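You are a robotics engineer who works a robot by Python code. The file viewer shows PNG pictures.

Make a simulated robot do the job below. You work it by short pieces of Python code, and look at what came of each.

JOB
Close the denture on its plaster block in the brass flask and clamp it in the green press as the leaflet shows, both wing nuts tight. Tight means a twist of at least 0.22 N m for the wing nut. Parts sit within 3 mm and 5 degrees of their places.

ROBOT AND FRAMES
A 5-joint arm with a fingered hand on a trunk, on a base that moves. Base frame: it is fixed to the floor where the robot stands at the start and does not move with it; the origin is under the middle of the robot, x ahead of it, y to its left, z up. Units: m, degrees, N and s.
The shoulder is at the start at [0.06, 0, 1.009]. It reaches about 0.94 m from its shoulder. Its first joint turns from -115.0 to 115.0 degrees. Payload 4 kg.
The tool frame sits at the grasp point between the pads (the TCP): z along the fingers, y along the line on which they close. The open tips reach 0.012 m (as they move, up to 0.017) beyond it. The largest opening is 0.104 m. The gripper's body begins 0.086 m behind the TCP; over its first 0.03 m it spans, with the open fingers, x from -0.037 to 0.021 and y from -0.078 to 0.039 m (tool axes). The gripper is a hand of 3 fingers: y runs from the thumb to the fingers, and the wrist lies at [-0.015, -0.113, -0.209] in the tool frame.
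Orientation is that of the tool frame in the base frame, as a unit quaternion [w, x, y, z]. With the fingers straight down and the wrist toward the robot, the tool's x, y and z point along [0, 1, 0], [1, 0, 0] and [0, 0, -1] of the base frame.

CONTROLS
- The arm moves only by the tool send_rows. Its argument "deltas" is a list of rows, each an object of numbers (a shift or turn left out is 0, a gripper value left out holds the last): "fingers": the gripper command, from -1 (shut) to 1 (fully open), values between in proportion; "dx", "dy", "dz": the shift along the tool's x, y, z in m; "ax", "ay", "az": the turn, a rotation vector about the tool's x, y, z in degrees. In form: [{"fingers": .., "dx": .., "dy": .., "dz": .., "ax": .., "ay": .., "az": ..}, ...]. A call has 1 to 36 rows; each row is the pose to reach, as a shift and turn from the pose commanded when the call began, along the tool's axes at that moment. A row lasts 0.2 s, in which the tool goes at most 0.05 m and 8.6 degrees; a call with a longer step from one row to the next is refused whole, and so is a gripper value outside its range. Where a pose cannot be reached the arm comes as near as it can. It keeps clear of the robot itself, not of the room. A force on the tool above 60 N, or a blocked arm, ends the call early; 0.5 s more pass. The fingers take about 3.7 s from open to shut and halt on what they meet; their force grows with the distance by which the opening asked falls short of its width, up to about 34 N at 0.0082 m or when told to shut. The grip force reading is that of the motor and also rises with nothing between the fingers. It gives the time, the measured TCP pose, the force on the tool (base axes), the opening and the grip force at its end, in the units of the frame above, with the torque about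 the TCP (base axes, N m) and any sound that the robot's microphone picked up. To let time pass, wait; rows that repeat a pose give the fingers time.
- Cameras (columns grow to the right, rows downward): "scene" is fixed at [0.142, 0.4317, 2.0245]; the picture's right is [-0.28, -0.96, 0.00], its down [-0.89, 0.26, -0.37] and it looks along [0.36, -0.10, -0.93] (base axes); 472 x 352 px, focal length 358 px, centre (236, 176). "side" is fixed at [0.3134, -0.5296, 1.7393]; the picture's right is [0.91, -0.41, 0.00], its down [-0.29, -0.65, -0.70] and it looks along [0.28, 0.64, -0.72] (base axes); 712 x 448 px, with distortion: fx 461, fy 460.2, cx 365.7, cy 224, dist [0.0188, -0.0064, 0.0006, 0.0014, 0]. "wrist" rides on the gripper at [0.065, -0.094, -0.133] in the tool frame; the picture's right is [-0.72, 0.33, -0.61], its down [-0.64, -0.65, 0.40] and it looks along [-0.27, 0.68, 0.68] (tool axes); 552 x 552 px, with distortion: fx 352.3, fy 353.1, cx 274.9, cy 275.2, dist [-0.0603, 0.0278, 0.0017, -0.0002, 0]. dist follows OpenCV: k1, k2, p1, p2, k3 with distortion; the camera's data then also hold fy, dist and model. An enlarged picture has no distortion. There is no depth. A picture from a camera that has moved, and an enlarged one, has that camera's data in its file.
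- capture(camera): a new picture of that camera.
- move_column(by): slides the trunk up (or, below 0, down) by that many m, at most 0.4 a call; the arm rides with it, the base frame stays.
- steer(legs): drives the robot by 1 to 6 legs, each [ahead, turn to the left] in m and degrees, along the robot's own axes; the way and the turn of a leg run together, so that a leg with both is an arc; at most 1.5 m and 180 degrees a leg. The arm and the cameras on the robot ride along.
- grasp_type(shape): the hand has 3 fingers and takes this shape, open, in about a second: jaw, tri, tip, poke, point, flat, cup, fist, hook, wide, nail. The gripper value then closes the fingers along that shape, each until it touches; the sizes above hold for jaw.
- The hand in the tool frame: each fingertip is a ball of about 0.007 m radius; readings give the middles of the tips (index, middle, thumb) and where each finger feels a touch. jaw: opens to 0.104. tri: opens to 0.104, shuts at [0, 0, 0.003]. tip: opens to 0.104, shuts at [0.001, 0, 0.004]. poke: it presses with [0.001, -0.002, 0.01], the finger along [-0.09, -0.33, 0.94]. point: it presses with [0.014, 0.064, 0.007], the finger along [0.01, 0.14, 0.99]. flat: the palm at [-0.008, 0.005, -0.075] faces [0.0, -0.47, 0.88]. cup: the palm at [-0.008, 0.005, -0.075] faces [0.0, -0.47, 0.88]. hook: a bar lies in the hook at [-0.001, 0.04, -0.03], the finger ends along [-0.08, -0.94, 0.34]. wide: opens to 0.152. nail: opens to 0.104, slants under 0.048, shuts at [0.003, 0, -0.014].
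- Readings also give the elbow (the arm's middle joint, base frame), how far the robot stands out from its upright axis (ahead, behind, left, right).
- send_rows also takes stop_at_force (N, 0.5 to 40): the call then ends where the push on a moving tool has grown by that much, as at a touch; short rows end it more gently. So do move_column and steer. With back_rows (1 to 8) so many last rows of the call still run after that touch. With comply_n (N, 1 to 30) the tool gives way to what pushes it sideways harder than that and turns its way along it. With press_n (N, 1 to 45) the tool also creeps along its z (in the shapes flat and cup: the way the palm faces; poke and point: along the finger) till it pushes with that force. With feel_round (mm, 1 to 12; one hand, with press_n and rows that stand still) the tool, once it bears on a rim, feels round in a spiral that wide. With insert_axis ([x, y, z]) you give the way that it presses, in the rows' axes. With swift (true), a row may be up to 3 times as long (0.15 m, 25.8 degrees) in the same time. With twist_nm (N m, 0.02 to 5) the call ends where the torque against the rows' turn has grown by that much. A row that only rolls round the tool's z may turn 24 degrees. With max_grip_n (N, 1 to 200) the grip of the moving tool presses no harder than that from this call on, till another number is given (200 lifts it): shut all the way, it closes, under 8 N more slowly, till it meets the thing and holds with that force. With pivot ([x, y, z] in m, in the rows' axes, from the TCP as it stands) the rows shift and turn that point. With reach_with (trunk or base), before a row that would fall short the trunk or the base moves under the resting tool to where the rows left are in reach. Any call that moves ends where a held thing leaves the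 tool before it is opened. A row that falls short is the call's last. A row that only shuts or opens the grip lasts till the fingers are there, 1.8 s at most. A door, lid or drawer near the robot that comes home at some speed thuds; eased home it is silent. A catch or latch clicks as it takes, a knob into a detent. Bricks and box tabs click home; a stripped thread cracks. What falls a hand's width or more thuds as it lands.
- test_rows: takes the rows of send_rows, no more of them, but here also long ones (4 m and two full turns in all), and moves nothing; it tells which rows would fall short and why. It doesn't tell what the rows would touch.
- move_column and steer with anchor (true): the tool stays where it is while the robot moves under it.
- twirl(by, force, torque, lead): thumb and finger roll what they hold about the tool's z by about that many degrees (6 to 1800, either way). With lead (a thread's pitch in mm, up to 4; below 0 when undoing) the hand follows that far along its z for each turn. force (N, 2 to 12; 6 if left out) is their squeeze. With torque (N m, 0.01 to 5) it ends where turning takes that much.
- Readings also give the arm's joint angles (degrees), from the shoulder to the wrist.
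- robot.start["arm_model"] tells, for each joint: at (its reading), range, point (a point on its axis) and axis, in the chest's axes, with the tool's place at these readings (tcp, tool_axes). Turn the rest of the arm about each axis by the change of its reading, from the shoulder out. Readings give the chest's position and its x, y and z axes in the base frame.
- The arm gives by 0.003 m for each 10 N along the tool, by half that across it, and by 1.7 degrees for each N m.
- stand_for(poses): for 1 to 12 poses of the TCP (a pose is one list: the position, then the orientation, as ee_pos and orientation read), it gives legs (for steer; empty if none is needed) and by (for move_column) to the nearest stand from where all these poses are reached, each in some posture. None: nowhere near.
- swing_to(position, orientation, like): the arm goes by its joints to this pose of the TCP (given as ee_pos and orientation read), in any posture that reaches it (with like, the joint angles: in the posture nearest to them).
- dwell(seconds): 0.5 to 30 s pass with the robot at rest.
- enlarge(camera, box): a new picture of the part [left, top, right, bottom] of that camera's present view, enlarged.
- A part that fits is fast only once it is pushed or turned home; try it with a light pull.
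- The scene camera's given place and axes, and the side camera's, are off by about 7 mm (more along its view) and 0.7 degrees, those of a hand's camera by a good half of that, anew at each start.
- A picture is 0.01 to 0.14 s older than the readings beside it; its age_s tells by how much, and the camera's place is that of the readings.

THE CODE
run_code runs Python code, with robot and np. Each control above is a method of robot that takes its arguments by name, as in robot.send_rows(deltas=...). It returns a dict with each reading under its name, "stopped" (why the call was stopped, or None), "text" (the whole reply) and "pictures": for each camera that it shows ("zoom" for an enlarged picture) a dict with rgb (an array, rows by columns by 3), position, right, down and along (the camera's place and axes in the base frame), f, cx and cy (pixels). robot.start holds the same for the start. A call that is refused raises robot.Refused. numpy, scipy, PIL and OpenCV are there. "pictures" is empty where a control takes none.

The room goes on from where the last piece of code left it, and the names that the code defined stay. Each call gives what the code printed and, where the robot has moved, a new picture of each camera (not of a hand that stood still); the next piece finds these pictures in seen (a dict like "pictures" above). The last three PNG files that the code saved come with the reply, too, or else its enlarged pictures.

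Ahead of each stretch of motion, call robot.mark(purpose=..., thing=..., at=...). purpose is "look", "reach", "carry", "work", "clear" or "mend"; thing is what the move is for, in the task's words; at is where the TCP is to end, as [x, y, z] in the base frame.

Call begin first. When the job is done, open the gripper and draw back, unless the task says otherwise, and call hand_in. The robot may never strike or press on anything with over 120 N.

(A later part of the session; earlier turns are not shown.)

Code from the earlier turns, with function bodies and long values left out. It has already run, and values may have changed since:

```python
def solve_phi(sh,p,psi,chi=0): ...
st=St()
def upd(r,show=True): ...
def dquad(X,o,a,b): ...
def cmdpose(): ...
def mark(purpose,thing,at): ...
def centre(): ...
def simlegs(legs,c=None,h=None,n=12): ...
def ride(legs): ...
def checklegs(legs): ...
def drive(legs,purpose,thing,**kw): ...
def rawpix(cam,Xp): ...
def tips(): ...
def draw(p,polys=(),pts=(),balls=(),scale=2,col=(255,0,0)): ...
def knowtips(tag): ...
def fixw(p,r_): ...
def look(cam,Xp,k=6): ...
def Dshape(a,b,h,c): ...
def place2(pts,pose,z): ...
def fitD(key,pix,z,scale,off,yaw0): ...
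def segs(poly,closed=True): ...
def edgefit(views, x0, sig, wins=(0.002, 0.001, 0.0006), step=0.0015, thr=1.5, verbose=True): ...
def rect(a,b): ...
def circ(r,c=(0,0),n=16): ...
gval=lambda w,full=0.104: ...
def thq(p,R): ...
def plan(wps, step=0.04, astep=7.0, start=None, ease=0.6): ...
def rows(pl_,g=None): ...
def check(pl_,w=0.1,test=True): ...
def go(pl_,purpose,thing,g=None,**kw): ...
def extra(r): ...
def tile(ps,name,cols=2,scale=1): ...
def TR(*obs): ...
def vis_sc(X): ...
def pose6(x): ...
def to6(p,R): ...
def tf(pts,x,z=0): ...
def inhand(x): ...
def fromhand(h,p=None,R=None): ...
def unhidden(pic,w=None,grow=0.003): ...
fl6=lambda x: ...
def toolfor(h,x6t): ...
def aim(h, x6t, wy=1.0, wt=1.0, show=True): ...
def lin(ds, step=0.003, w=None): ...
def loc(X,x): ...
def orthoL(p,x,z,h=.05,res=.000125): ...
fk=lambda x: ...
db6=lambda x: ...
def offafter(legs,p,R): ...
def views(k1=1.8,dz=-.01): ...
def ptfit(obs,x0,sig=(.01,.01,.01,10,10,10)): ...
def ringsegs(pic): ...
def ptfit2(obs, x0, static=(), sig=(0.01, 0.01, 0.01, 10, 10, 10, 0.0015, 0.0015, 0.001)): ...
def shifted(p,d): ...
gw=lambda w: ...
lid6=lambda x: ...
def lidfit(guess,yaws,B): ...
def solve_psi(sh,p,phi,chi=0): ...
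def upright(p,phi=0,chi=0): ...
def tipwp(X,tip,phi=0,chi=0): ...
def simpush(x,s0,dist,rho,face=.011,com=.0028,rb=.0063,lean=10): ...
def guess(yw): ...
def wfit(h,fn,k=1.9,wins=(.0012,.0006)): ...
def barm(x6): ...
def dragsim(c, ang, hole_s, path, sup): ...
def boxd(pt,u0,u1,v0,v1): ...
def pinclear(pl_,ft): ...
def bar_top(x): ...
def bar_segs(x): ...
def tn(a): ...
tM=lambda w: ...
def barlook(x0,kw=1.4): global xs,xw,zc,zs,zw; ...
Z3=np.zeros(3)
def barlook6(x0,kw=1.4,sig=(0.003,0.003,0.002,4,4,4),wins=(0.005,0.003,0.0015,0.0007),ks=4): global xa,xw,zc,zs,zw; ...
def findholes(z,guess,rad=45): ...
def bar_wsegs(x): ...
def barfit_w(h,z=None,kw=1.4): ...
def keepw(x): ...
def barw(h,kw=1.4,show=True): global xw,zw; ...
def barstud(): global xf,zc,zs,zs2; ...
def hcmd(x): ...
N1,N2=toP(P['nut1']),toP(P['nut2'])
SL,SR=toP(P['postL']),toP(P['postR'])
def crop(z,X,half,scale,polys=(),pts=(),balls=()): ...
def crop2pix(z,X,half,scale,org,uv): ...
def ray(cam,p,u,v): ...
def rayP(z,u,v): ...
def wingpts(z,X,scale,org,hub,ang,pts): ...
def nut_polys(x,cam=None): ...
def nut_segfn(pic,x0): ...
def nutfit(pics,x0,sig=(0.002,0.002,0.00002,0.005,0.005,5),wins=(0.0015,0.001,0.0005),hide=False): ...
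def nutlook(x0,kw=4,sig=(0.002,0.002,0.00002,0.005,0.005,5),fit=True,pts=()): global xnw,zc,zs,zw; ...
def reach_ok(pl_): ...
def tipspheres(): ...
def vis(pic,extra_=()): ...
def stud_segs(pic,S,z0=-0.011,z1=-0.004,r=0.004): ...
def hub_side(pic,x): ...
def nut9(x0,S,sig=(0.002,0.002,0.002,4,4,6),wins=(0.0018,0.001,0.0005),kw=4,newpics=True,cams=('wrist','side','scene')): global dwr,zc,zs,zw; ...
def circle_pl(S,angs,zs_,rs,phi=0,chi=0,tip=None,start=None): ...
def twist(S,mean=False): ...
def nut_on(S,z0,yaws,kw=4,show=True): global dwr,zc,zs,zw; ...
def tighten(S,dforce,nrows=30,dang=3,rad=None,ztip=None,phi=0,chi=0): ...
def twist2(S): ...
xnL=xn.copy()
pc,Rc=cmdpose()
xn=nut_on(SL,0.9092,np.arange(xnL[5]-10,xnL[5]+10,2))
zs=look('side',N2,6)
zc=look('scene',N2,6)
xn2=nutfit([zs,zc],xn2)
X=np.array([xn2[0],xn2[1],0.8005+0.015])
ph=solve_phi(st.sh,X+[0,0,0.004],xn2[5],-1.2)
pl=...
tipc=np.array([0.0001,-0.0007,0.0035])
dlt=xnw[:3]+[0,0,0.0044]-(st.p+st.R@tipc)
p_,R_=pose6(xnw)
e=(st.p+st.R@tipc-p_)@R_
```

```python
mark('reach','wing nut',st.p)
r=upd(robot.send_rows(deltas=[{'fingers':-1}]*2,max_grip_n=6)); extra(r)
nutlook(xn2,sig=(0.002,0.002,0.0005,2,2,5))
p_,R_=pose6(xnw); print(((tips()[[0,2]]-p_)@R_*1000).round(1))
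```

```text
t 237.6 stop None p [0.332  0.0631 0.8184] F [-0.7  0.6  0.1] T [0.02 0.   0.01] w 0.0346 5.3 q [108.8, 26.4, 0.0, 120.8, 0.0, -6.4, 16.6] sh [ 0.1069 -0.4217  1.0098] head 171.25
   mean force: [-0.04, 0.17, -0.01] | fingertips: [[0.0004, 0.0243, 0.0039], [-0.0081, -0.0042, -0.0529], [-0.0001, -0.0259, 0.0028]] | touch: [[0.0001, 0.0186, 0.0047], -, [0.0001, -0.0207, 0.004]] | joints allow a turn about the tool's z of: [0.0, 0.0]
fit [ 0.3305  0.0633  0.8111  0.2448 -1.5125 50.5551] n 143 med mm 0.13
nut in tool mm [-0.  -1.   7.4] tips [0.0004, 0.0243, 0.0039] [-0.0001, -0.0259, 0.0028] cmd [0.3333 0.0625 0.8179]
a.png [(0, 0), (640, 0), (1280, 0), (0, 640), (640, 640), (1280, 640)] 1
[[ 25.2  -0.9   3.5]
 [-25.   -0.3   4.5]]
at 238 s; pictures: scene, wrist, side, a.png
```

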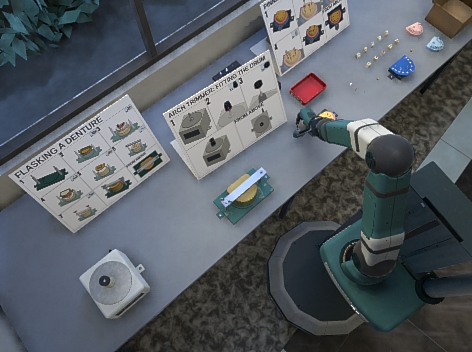

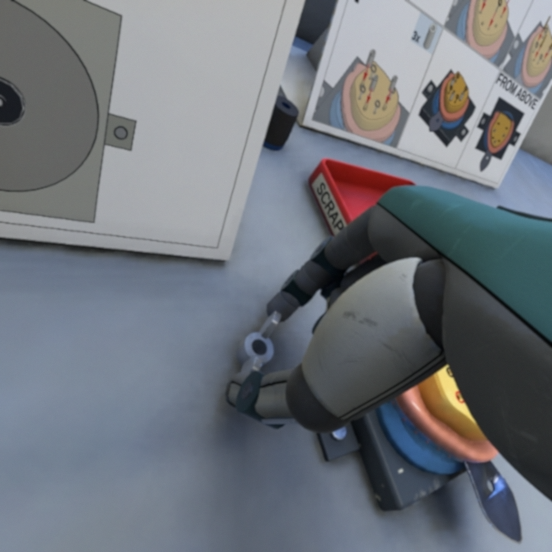

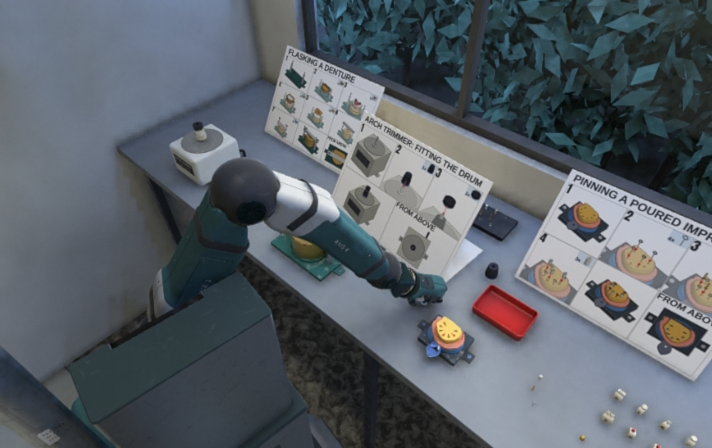

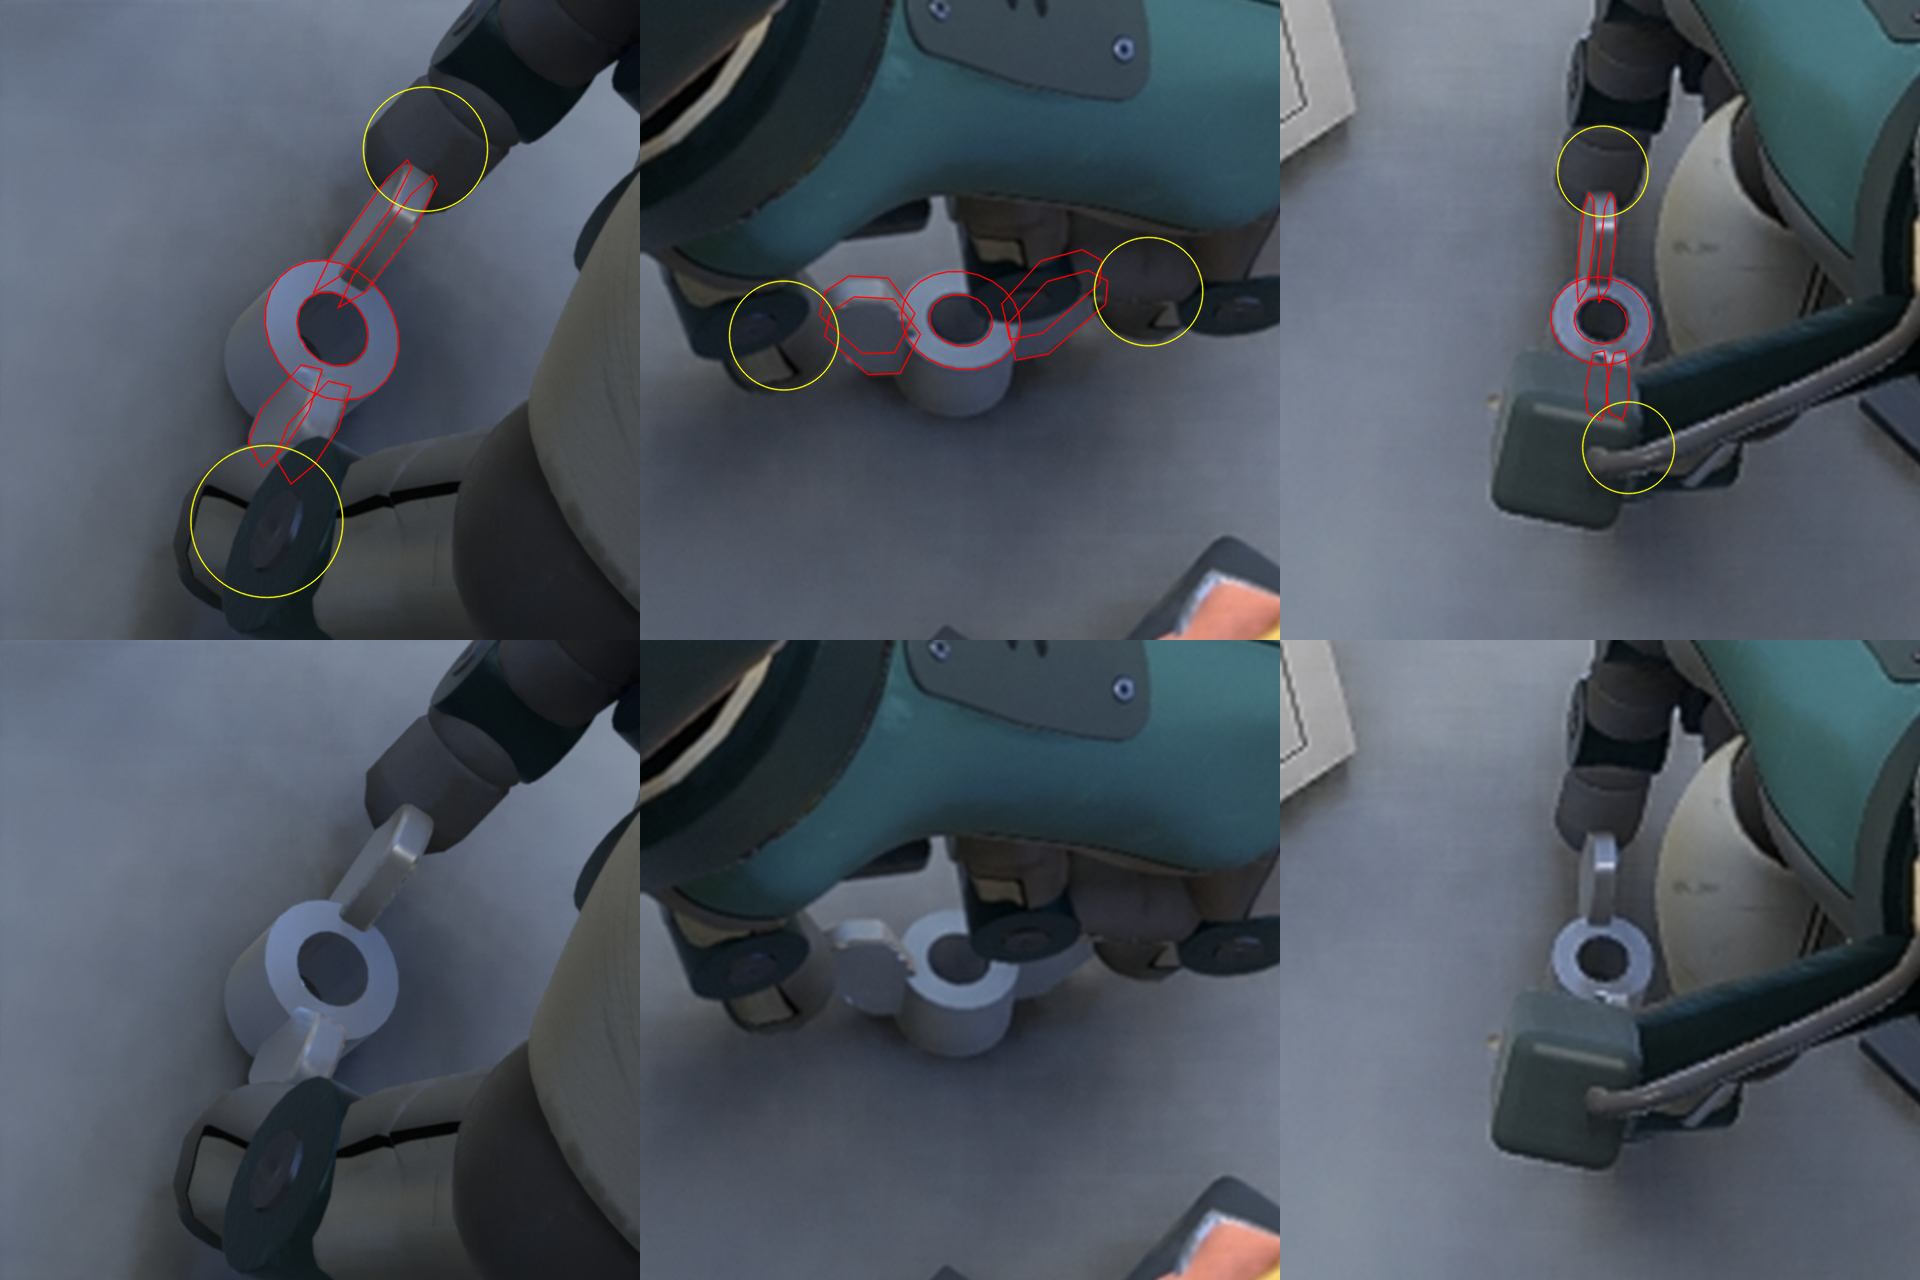

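```python
hn=inhand(np.r_[xnw[:3],0,0,xnw[5]]); nb=hn[0]+hn[1]@np.array([0,0,-0.010])
pc,Rc=cmdpose()
p1=plan([tipwp(pc+[0,0,0.014],Z3,ph,-1.2)],step=0.007,ease=1)
p2=plan([tipwp(pc+[-0.018,-0.008,0.07],Z3,ph,-1.2),tipwp(np.array([0.22,0.025,0.945]),Z3,ph,-1.2),tipwp(SR+[0.03,0.002,0.024],nb,ph,-1.2),tipwp(SR+[0,0,0.005],nb,ph,-1.2)],step=0.033,start=p1[1][-1])
pl=(p1[0],p1[1]+p2[1])
if check(pl,0.036):
    r=go(pl,'carry','wing nut')
    xn=nut9(fromhand(hn),SR,wins=(0.0025,0.0015,0.001,0.0005))
```

```text
14 rows ok True qmin [ 80.  -6. 121.  -6.  17.] qmax [109.  26. 137.  11.  17.] {'L2': (0.024, 'fing'), 'imp': (0.011, 'fing'), 'postR': (0.016, 'thumb')}
every row is in reach
t 241.1 stop None p [0.0749 0.001  0.9322] F [ 0.3 -0.  -0.3] T [-0.01  0.    0.  ] w 0.0344 6.0 q [80.3, -3.6, 0.0, 137.3, 0.0, 6.7, 16.9] sh [ 0.1067 -0.4242  1.0091] head 171.25
   fingertips: [[-0.0007, 0.0227, 0.0046], [-0.0089, -0.0029, -0.0587], [0.0011, -0.0248, 0.0036]] | touch: [[0.0001, 0.0188, 0.0047], -, [0.0004, -0.0218, 0.0043]] | joints allow a turn about the tool's z of: [0.0, 0.0]
fit [ 0.0717  0.0027  0.9254  1.3374 -0.2352 76.8825  0.0007 -0.0025  0.    ] n 522 med mm 0.15
nut bottom - stud top mm [-2.65  0.82  4.53] axis [-0.004 -0.023  1.   ]
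a.png [(0, 0), (640, 0), (1280, 0), (0, 640), (640, 640), (1280, 640)] 1
at 241 s; pictures: scene, wrist, side, a.png
```

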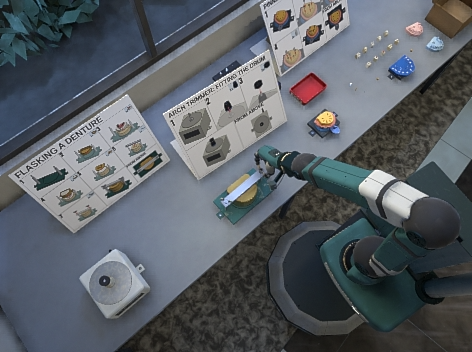

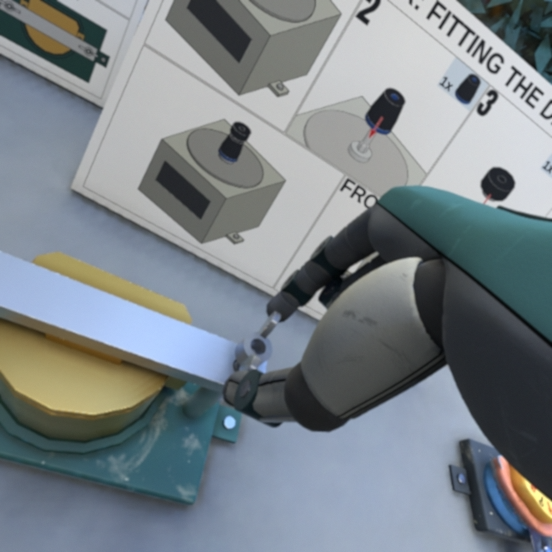

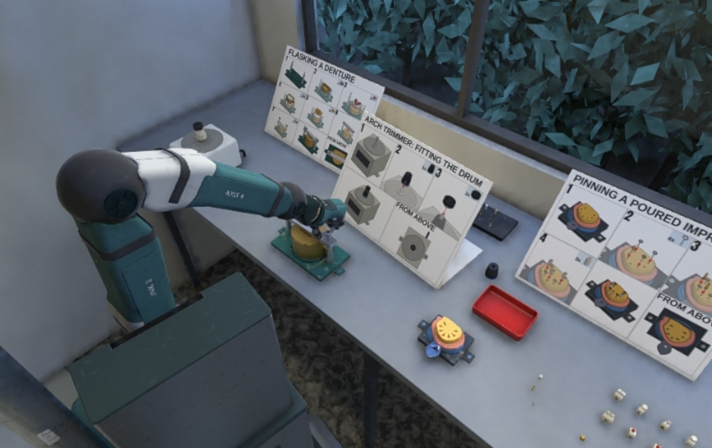

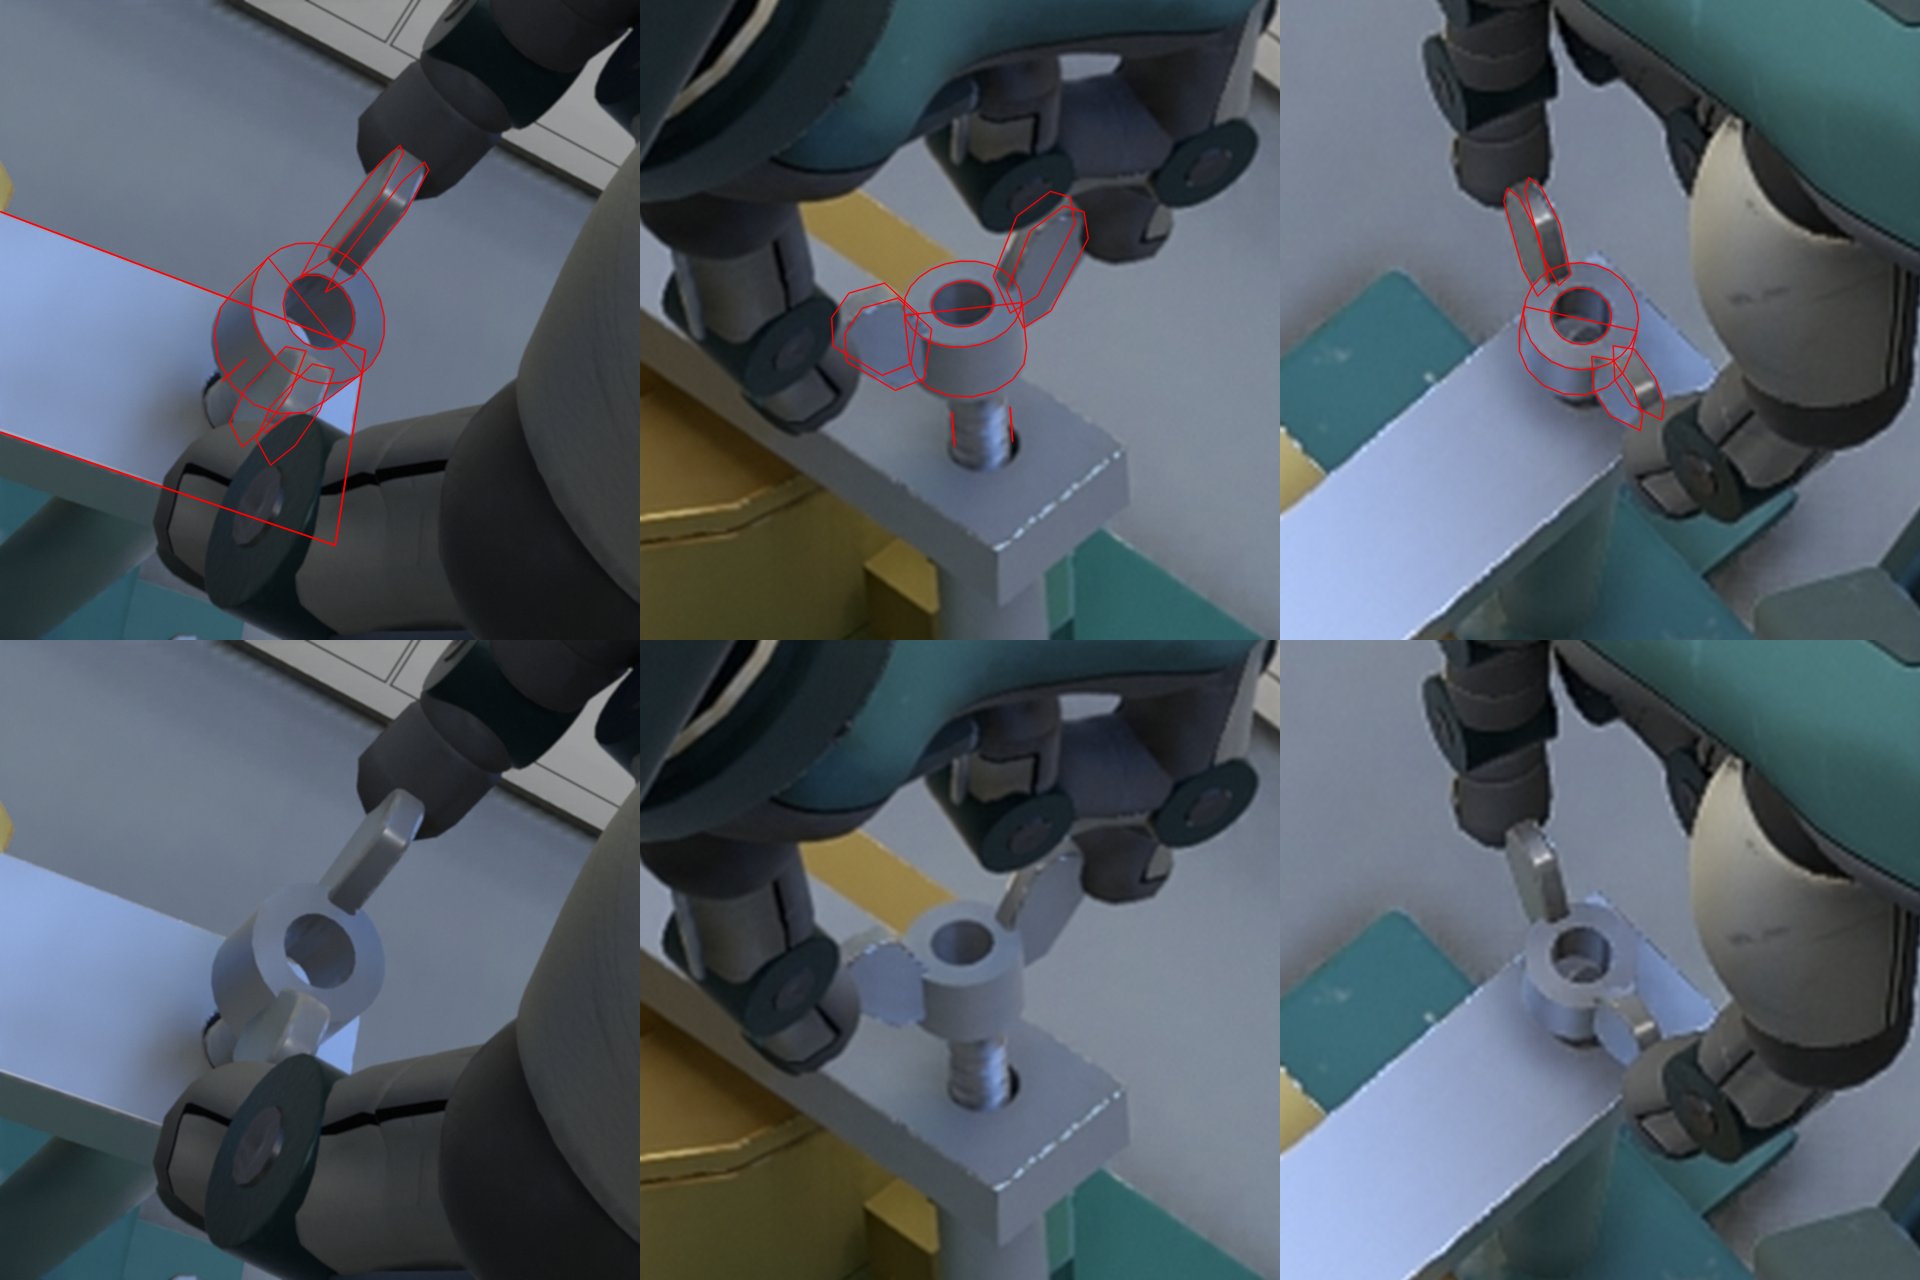

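```python
hn=hcmd(xn)
r=go(lin([[0.0025,-0.0009,-0.004]],step=0.0025),'carry','wing nut')
pc,Rc=cmdpose(); xn=nut9(fromhand(hn,pc,Rc),SR)
e=tf(np.array([[0,0,-0.010]]),xn)[0]-SR
if np.hypot(e[0],e[1])<0.0013:
    hn=hcmd(xn); c=-e*[0.8,0.8,0]
    r=go(lin([c+[0,0,-0.001],c+[0,0,-e[2]-0.0068]],step=0.0014),'carry','wing nut',stop_at_force=3)
    pc,Rc=cmdpose(); xn=nut9(fromhand(hn,pc+[0,0,0.0005],Rc),SR)
```

```text
t 241.9 stop None p [0.078  0.0026 0.9278] F [ 0.1 -0.8  0.1] T [-0.04 -0.01  0.04] w 0.035 5.8 q [80.6, -3.2, 0.0, 137.6, 0.0, 6.0, 16.8] sh [ 0.1075 -0.4225  1.0083] head 171.25
   fingertips: [[-0.0003, 0.0239, 0.0042], [-0.0089, -0.0029, -0.0587], [-0.0001, -0.0259, 0.0025]] | touch: [[-0.0005, 0.0193, 0.0041], -, [-0.0001, -0.0207, 0.0041]] | joints allow a turn about the tool's z of: [0.0, 0.0]
fit [ 0.0744  0.0024  0.9215  0.4725  0.1022 78.5106  0.0018 -0.0007 -0.    ] n 522 med mm 0.15
nut bottom - stud top mm [0.01 0.34 0.61] axis [ 0.002 -0.008  1.   ]
a.png [(0, 0), (640, 0), (1280, 0), (0, 640), (640, 640), (1280, 640)] 1
t 243.4 stop None p [0.0766 0.0018 0.9221] F [-0.6 -1.3  0.9] T [-0.02  0.01  0.04] w 0.0346 6.1 q [80.6, -2.4, 0.0, 138.2, 0.0, 4.7, 16.8] sh [ 0.1061 -0.4222  1.0098] head 171.25
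   fingertips: [[-0.0003, 0.0239, 0.0042], [-0.0089, -0.0029, -0.0587], [0.0007, -0.0259, 0.0035]] | touch: [[0.0002, 0.0191, 0.0044], -, [0.0001, -0.0209, 0.004]] | joints allow a turn about the tool's z of: [0.0, 0.0]
fit [ 0.074   0.0019  0.9152  1.1266 -0.7809 77.8987  0.0002 -0.0008  0.0004] n 549 med mm 0.16
nut bottom - stud top mm [-0.22 -0.02 -5.71] axis [-0.014 -0.02   1.   ]
a.png [(0, 0), (640, 0), (1280, 0), (0, 640), (640, 640), (1280, 640)] 1
at 243 s; pictures: scene, wrist, side, a.png
```

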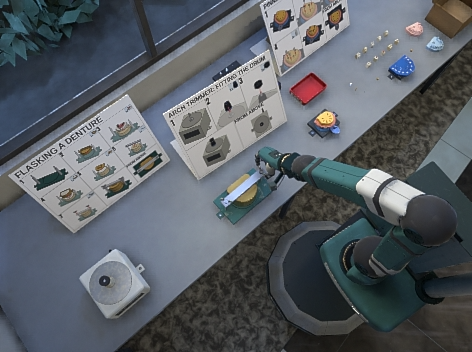

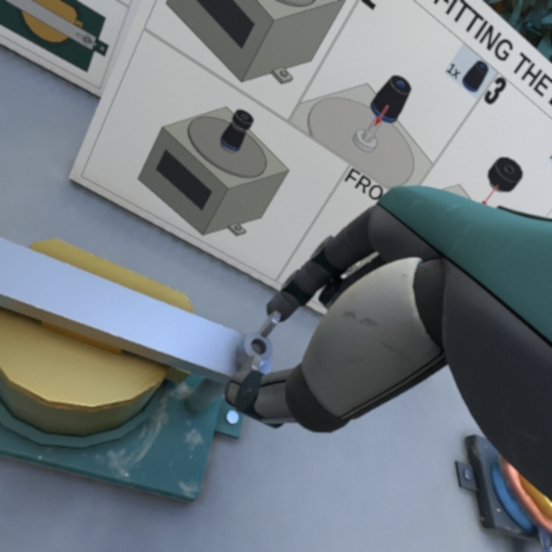

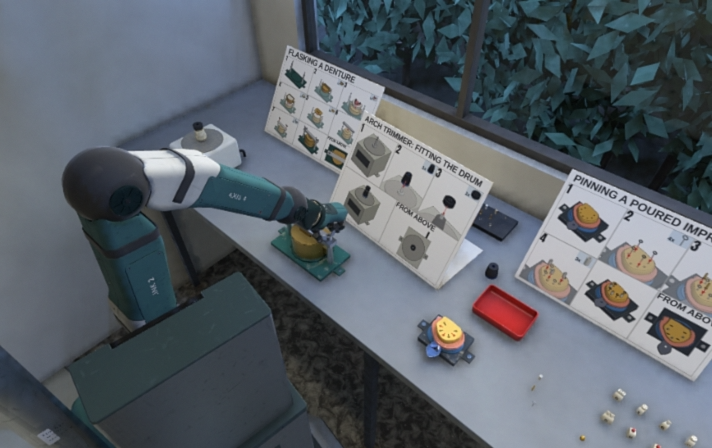

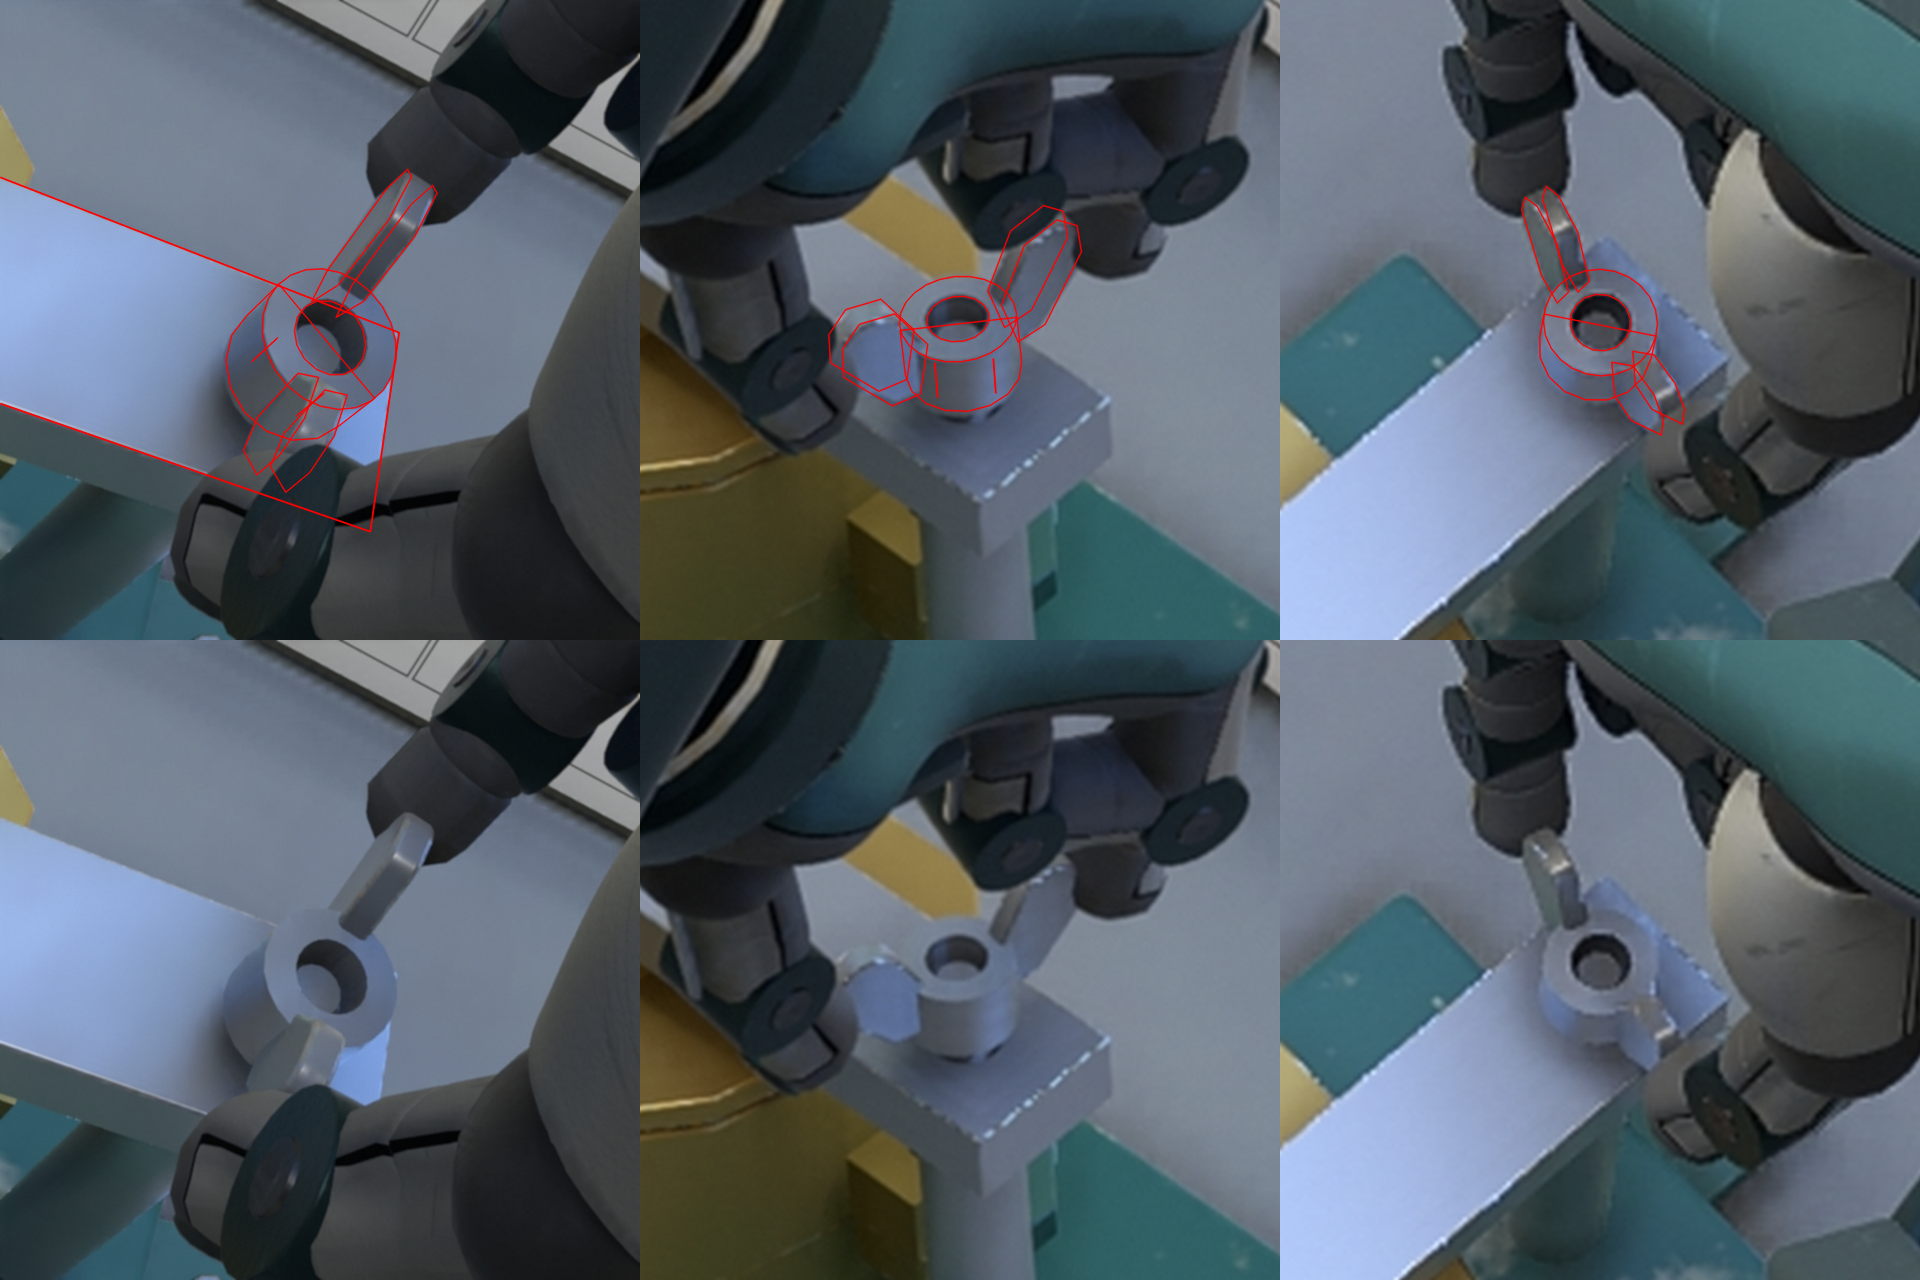

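```python
tipI=np.array([0.0,0.0308,0.0042])
mark('work','wing nut',st.p)
r=upd(robot.send_rows(deltas=[{'fingers':gval(0.047)}],max_grip_n=200)); extra(r)
angs=np.r_[66,50,28,0,np.arange(-30,-30-30*32,-30)]
rs=np.r_[0.031,0.028,0.022,0.018,np.full(32,0.017)]
zz=0.919+np.minimum(angs+76,0)/360*0.00125
phs=np.r_[ph*0.75,ph*0.5,ph*0.25,np.zeros(33)]
pl=circle_pl(SR,angs,zz,rs,phs,0)
if check(pl,0.046):
    r=go(pl,'work','wing nut',stop_at_force=8); twist(SR)
    d=tips()[0]-SR; af=np.degrees(np.arctan2(d[1],d[0]))
    xn=nut_on(SR,0.9118,np.arange(af-50,af-5,2)); print(angs[-1])
```

```text
t 244.7 stop None p [0.0768 0.0018 0.9222] F [ 0.5 -0.2  0. ] T [0.01 0.   0.02] w 0.0469 0.1 q [80.6, -2.4, 0.0, 138.2, 0.0, 4.7, 16.8] sh [ 0.1063 -0.4222  1.0099] head 171.25
   mean force: [0.1, 0.32, 0.04] | fingertips: [[0.0004, 0.0309, 0.0043], [-0.0089, -0.0031, -0.0475], [-0.0002, -0.0321, 0.0029]] | joints allow a turn about the tool's z of: [0.0, 0.0]
36 rows ok True qmin [ 77.  -9. 137.   8.  -0.] qmax [ 82.  -2. 143.   9.  13.] {'postR': (-0.004, 'fing')}
every row is in reach
t 257.6 stop None p [ 0.0659 -0.0149  0.9203] F [-1.8 -0.9  0.5] T [ 0.02 -0.02  0.03] w 0.0487 0.1 q [77.7, -3.5, 0.0, 137.9, 0.0, 8.4, -0.1] sh [ 0.1064 -0.4236  1.0094] head 171.25
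   fingertips: [[0.0, 0.0326, 0.0046], [-0.0091, -0.0036, -0.0475], [-0.0002, -0.0321, 0.0029]] | touch: [[-0.0051, 0.0325, 0.0026], -, -] | joints allow a turn about the tool's z of: [0.0, 0.0]
tip r 18.9 ang 124.2 z 0.9159 F [-1.8 -0.9  0.5] twist from force at tip 0.039 with torque 0.007
fit [  0.9122 101.6452   0.0007  -0.0011  -0.0006] n 533 med mm 0.2
hub top 0.9122 gap to bar mm 2.86 wing 101.6
a.png [(0, 0), (640, 0), (1280, 0), (0, 640), (640, 640), (1280, 640)] 1
-960
at 258 s; pictures: scene, wrist, side, a.png
```

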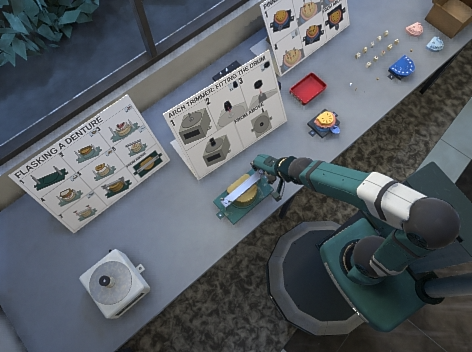

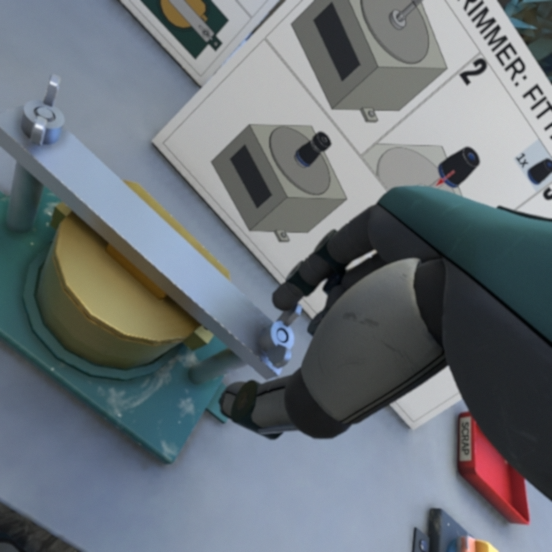

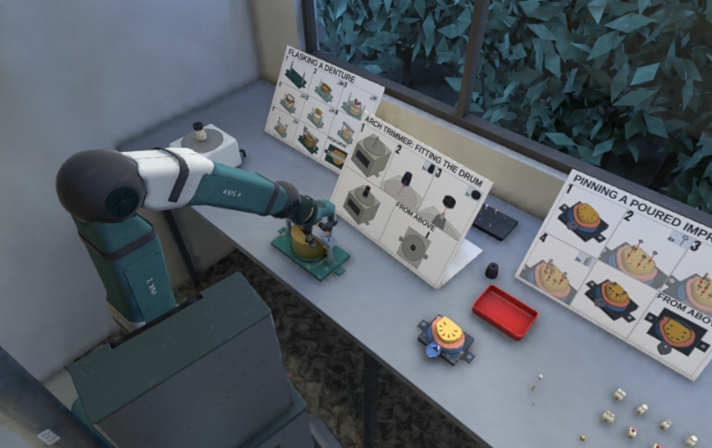

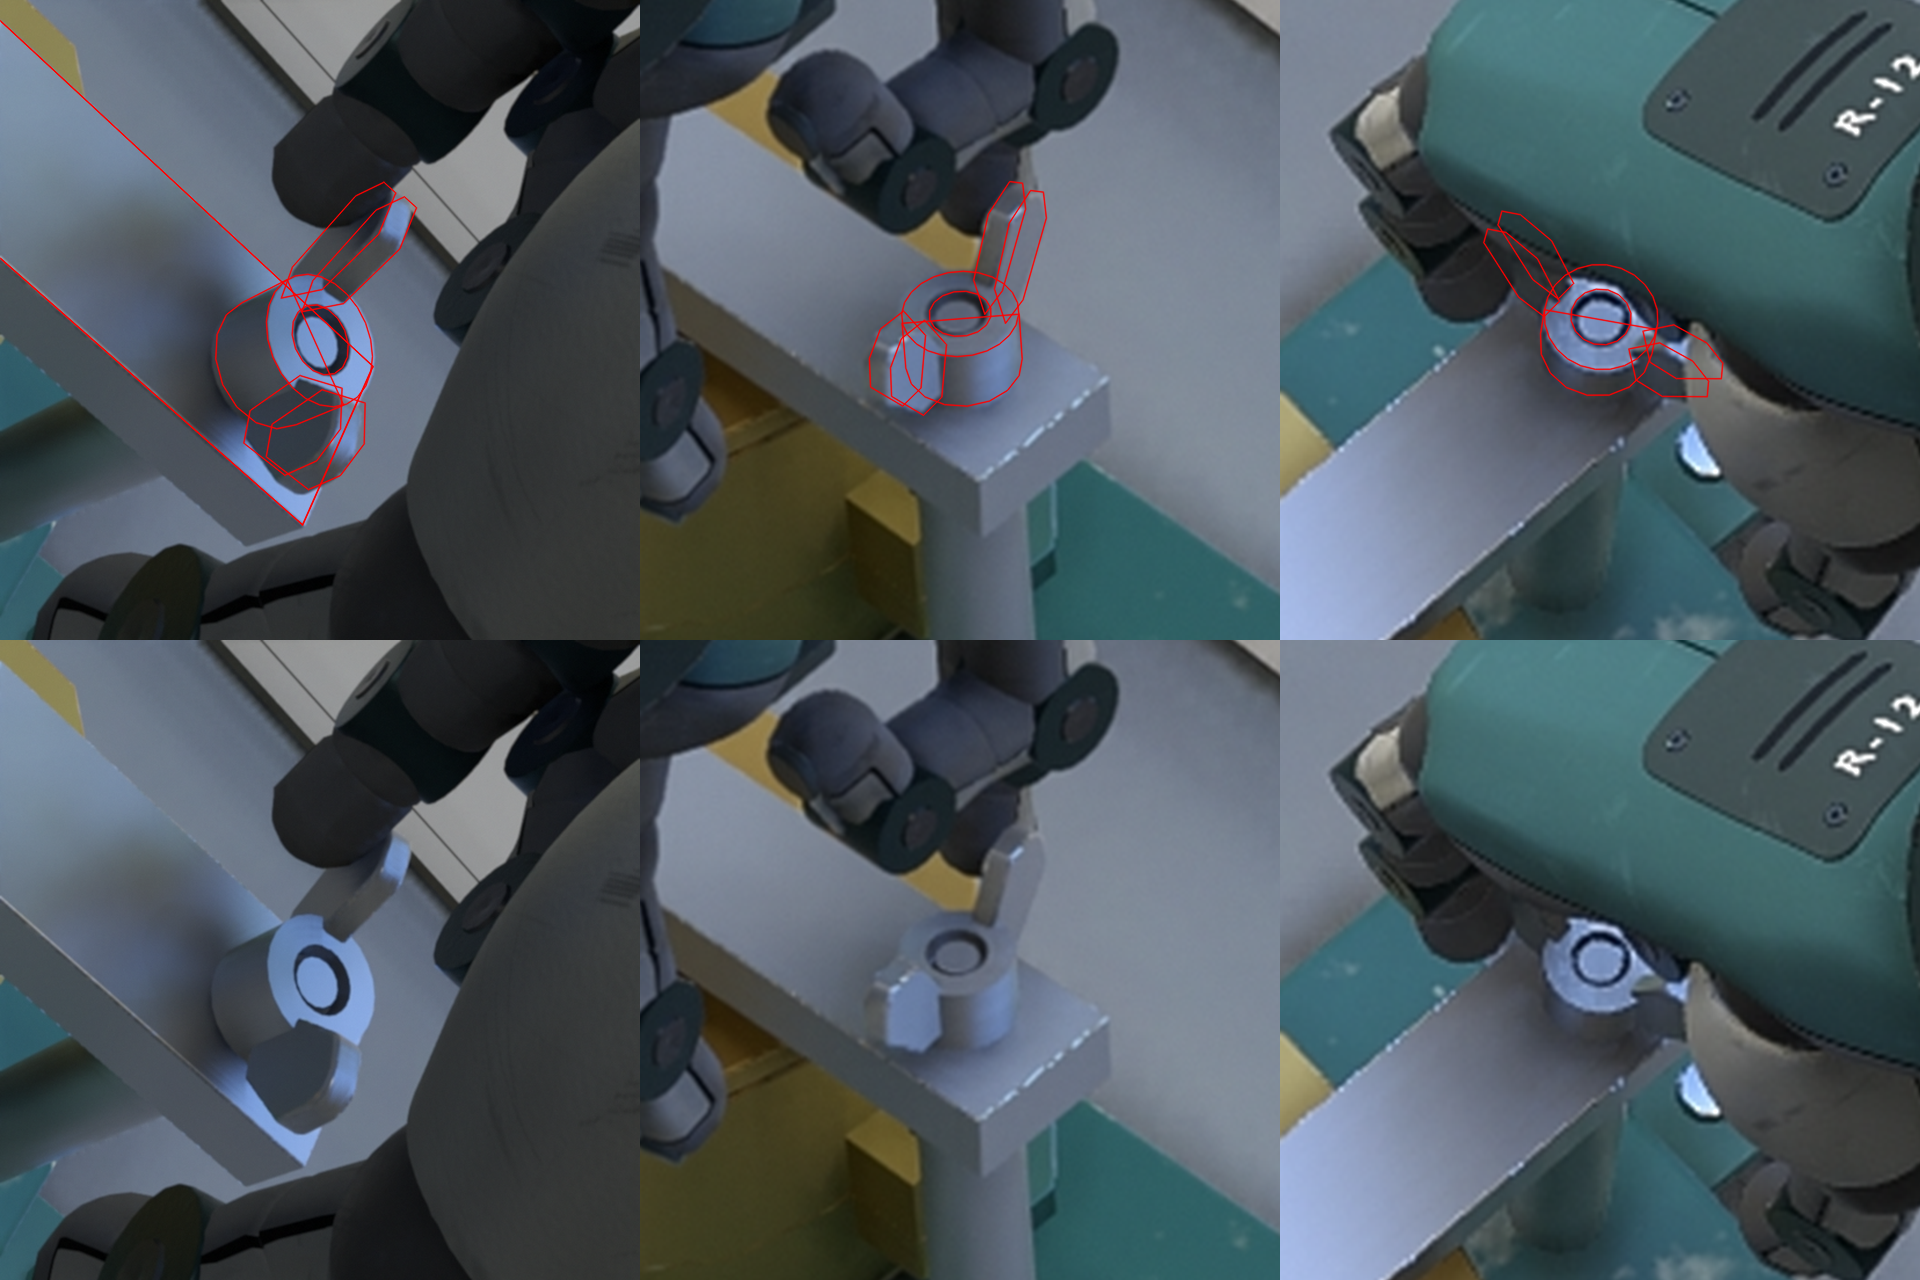

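```python
angs=np.r_[np.arange(90,90-30*17,-30),90-30*16-20*np.arange(1,20)]
zz=np.maximum(0.916+(angs-120)/360*0.00125,0.9135)
rs=np.r_[np.linspace(0.017,0.016,17),np.full(19,0.0158)]
pl=circle_pl(SR,angs,zz,rs)
if check(pl,0.046):
    r=go(pl,'work','wing nut',stop_at_force=8); twist(SR)
    d=tips()[0]-SR; af=np.degrees(np.arctan2(d[1],d[0]))
    xn=nut_on(SR,0.9095,np.arange(af-50,af-5,2)); twist2(SR)
```

```text
36 rows ok True qmin [ 77.  -9. 137.   8.  -0.] qmax [ 81.  -3. 143.   9.  -0.] {'postR': (-0.006, 'fing')}
every row is in reach
t 265.1 stop stopped in row 23: the force on the tool changed by as much as was asked; the commanded pose now lies on the row's line, as far along as the tool got p [ 0.0711 -0.045   0.9193] F [ 4.4 -3.1  2.4] T [ 0.1   0.02 -0.15] w 0.0454 0.0 q [78.1, -8.5, 0.0, 143.2, 0.0, 7.9, 0.2] sh [ 0.1073 -0.4239  1.0093] head 171.26
   fingertips: [[0.0011, 0.0292, 0.0046], [-0.0091, -0.0036, -0.0475], [-0.0002, -0.0321, 0.0029]] | touch: [[0.0033, 0.0368, 0.0008], -, -] | joints allow a turn about the tool's z of: [0.0, 0.0] | stopped in row 23: the force on the tool changed by as much as was asked; the commanded pose now lies on the row's line, as far along as the tool got
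tip r 19.0 ang -108.5 z 0.9149 F [ 4.4 -3.1  2.4] twist from force at tip 0.098 with torque 0.068
fit [   0.9097 -149.1564    0.0009   -0.0022    0.0003] n 338 med mm 0.13
hub top 0.9097 gap to bar mm 0.35 wing 210.8
a.png [(0, 0), (640, 0), (1280, 0), (0, 640), (640, 640), (1280, 640)] 1
twist (F+T) 0.061 (contact) 0.067 contact r mm 12.7 height over bar mm 19.2
at 265 s; pictures: scene, wrist, side, a.png
```

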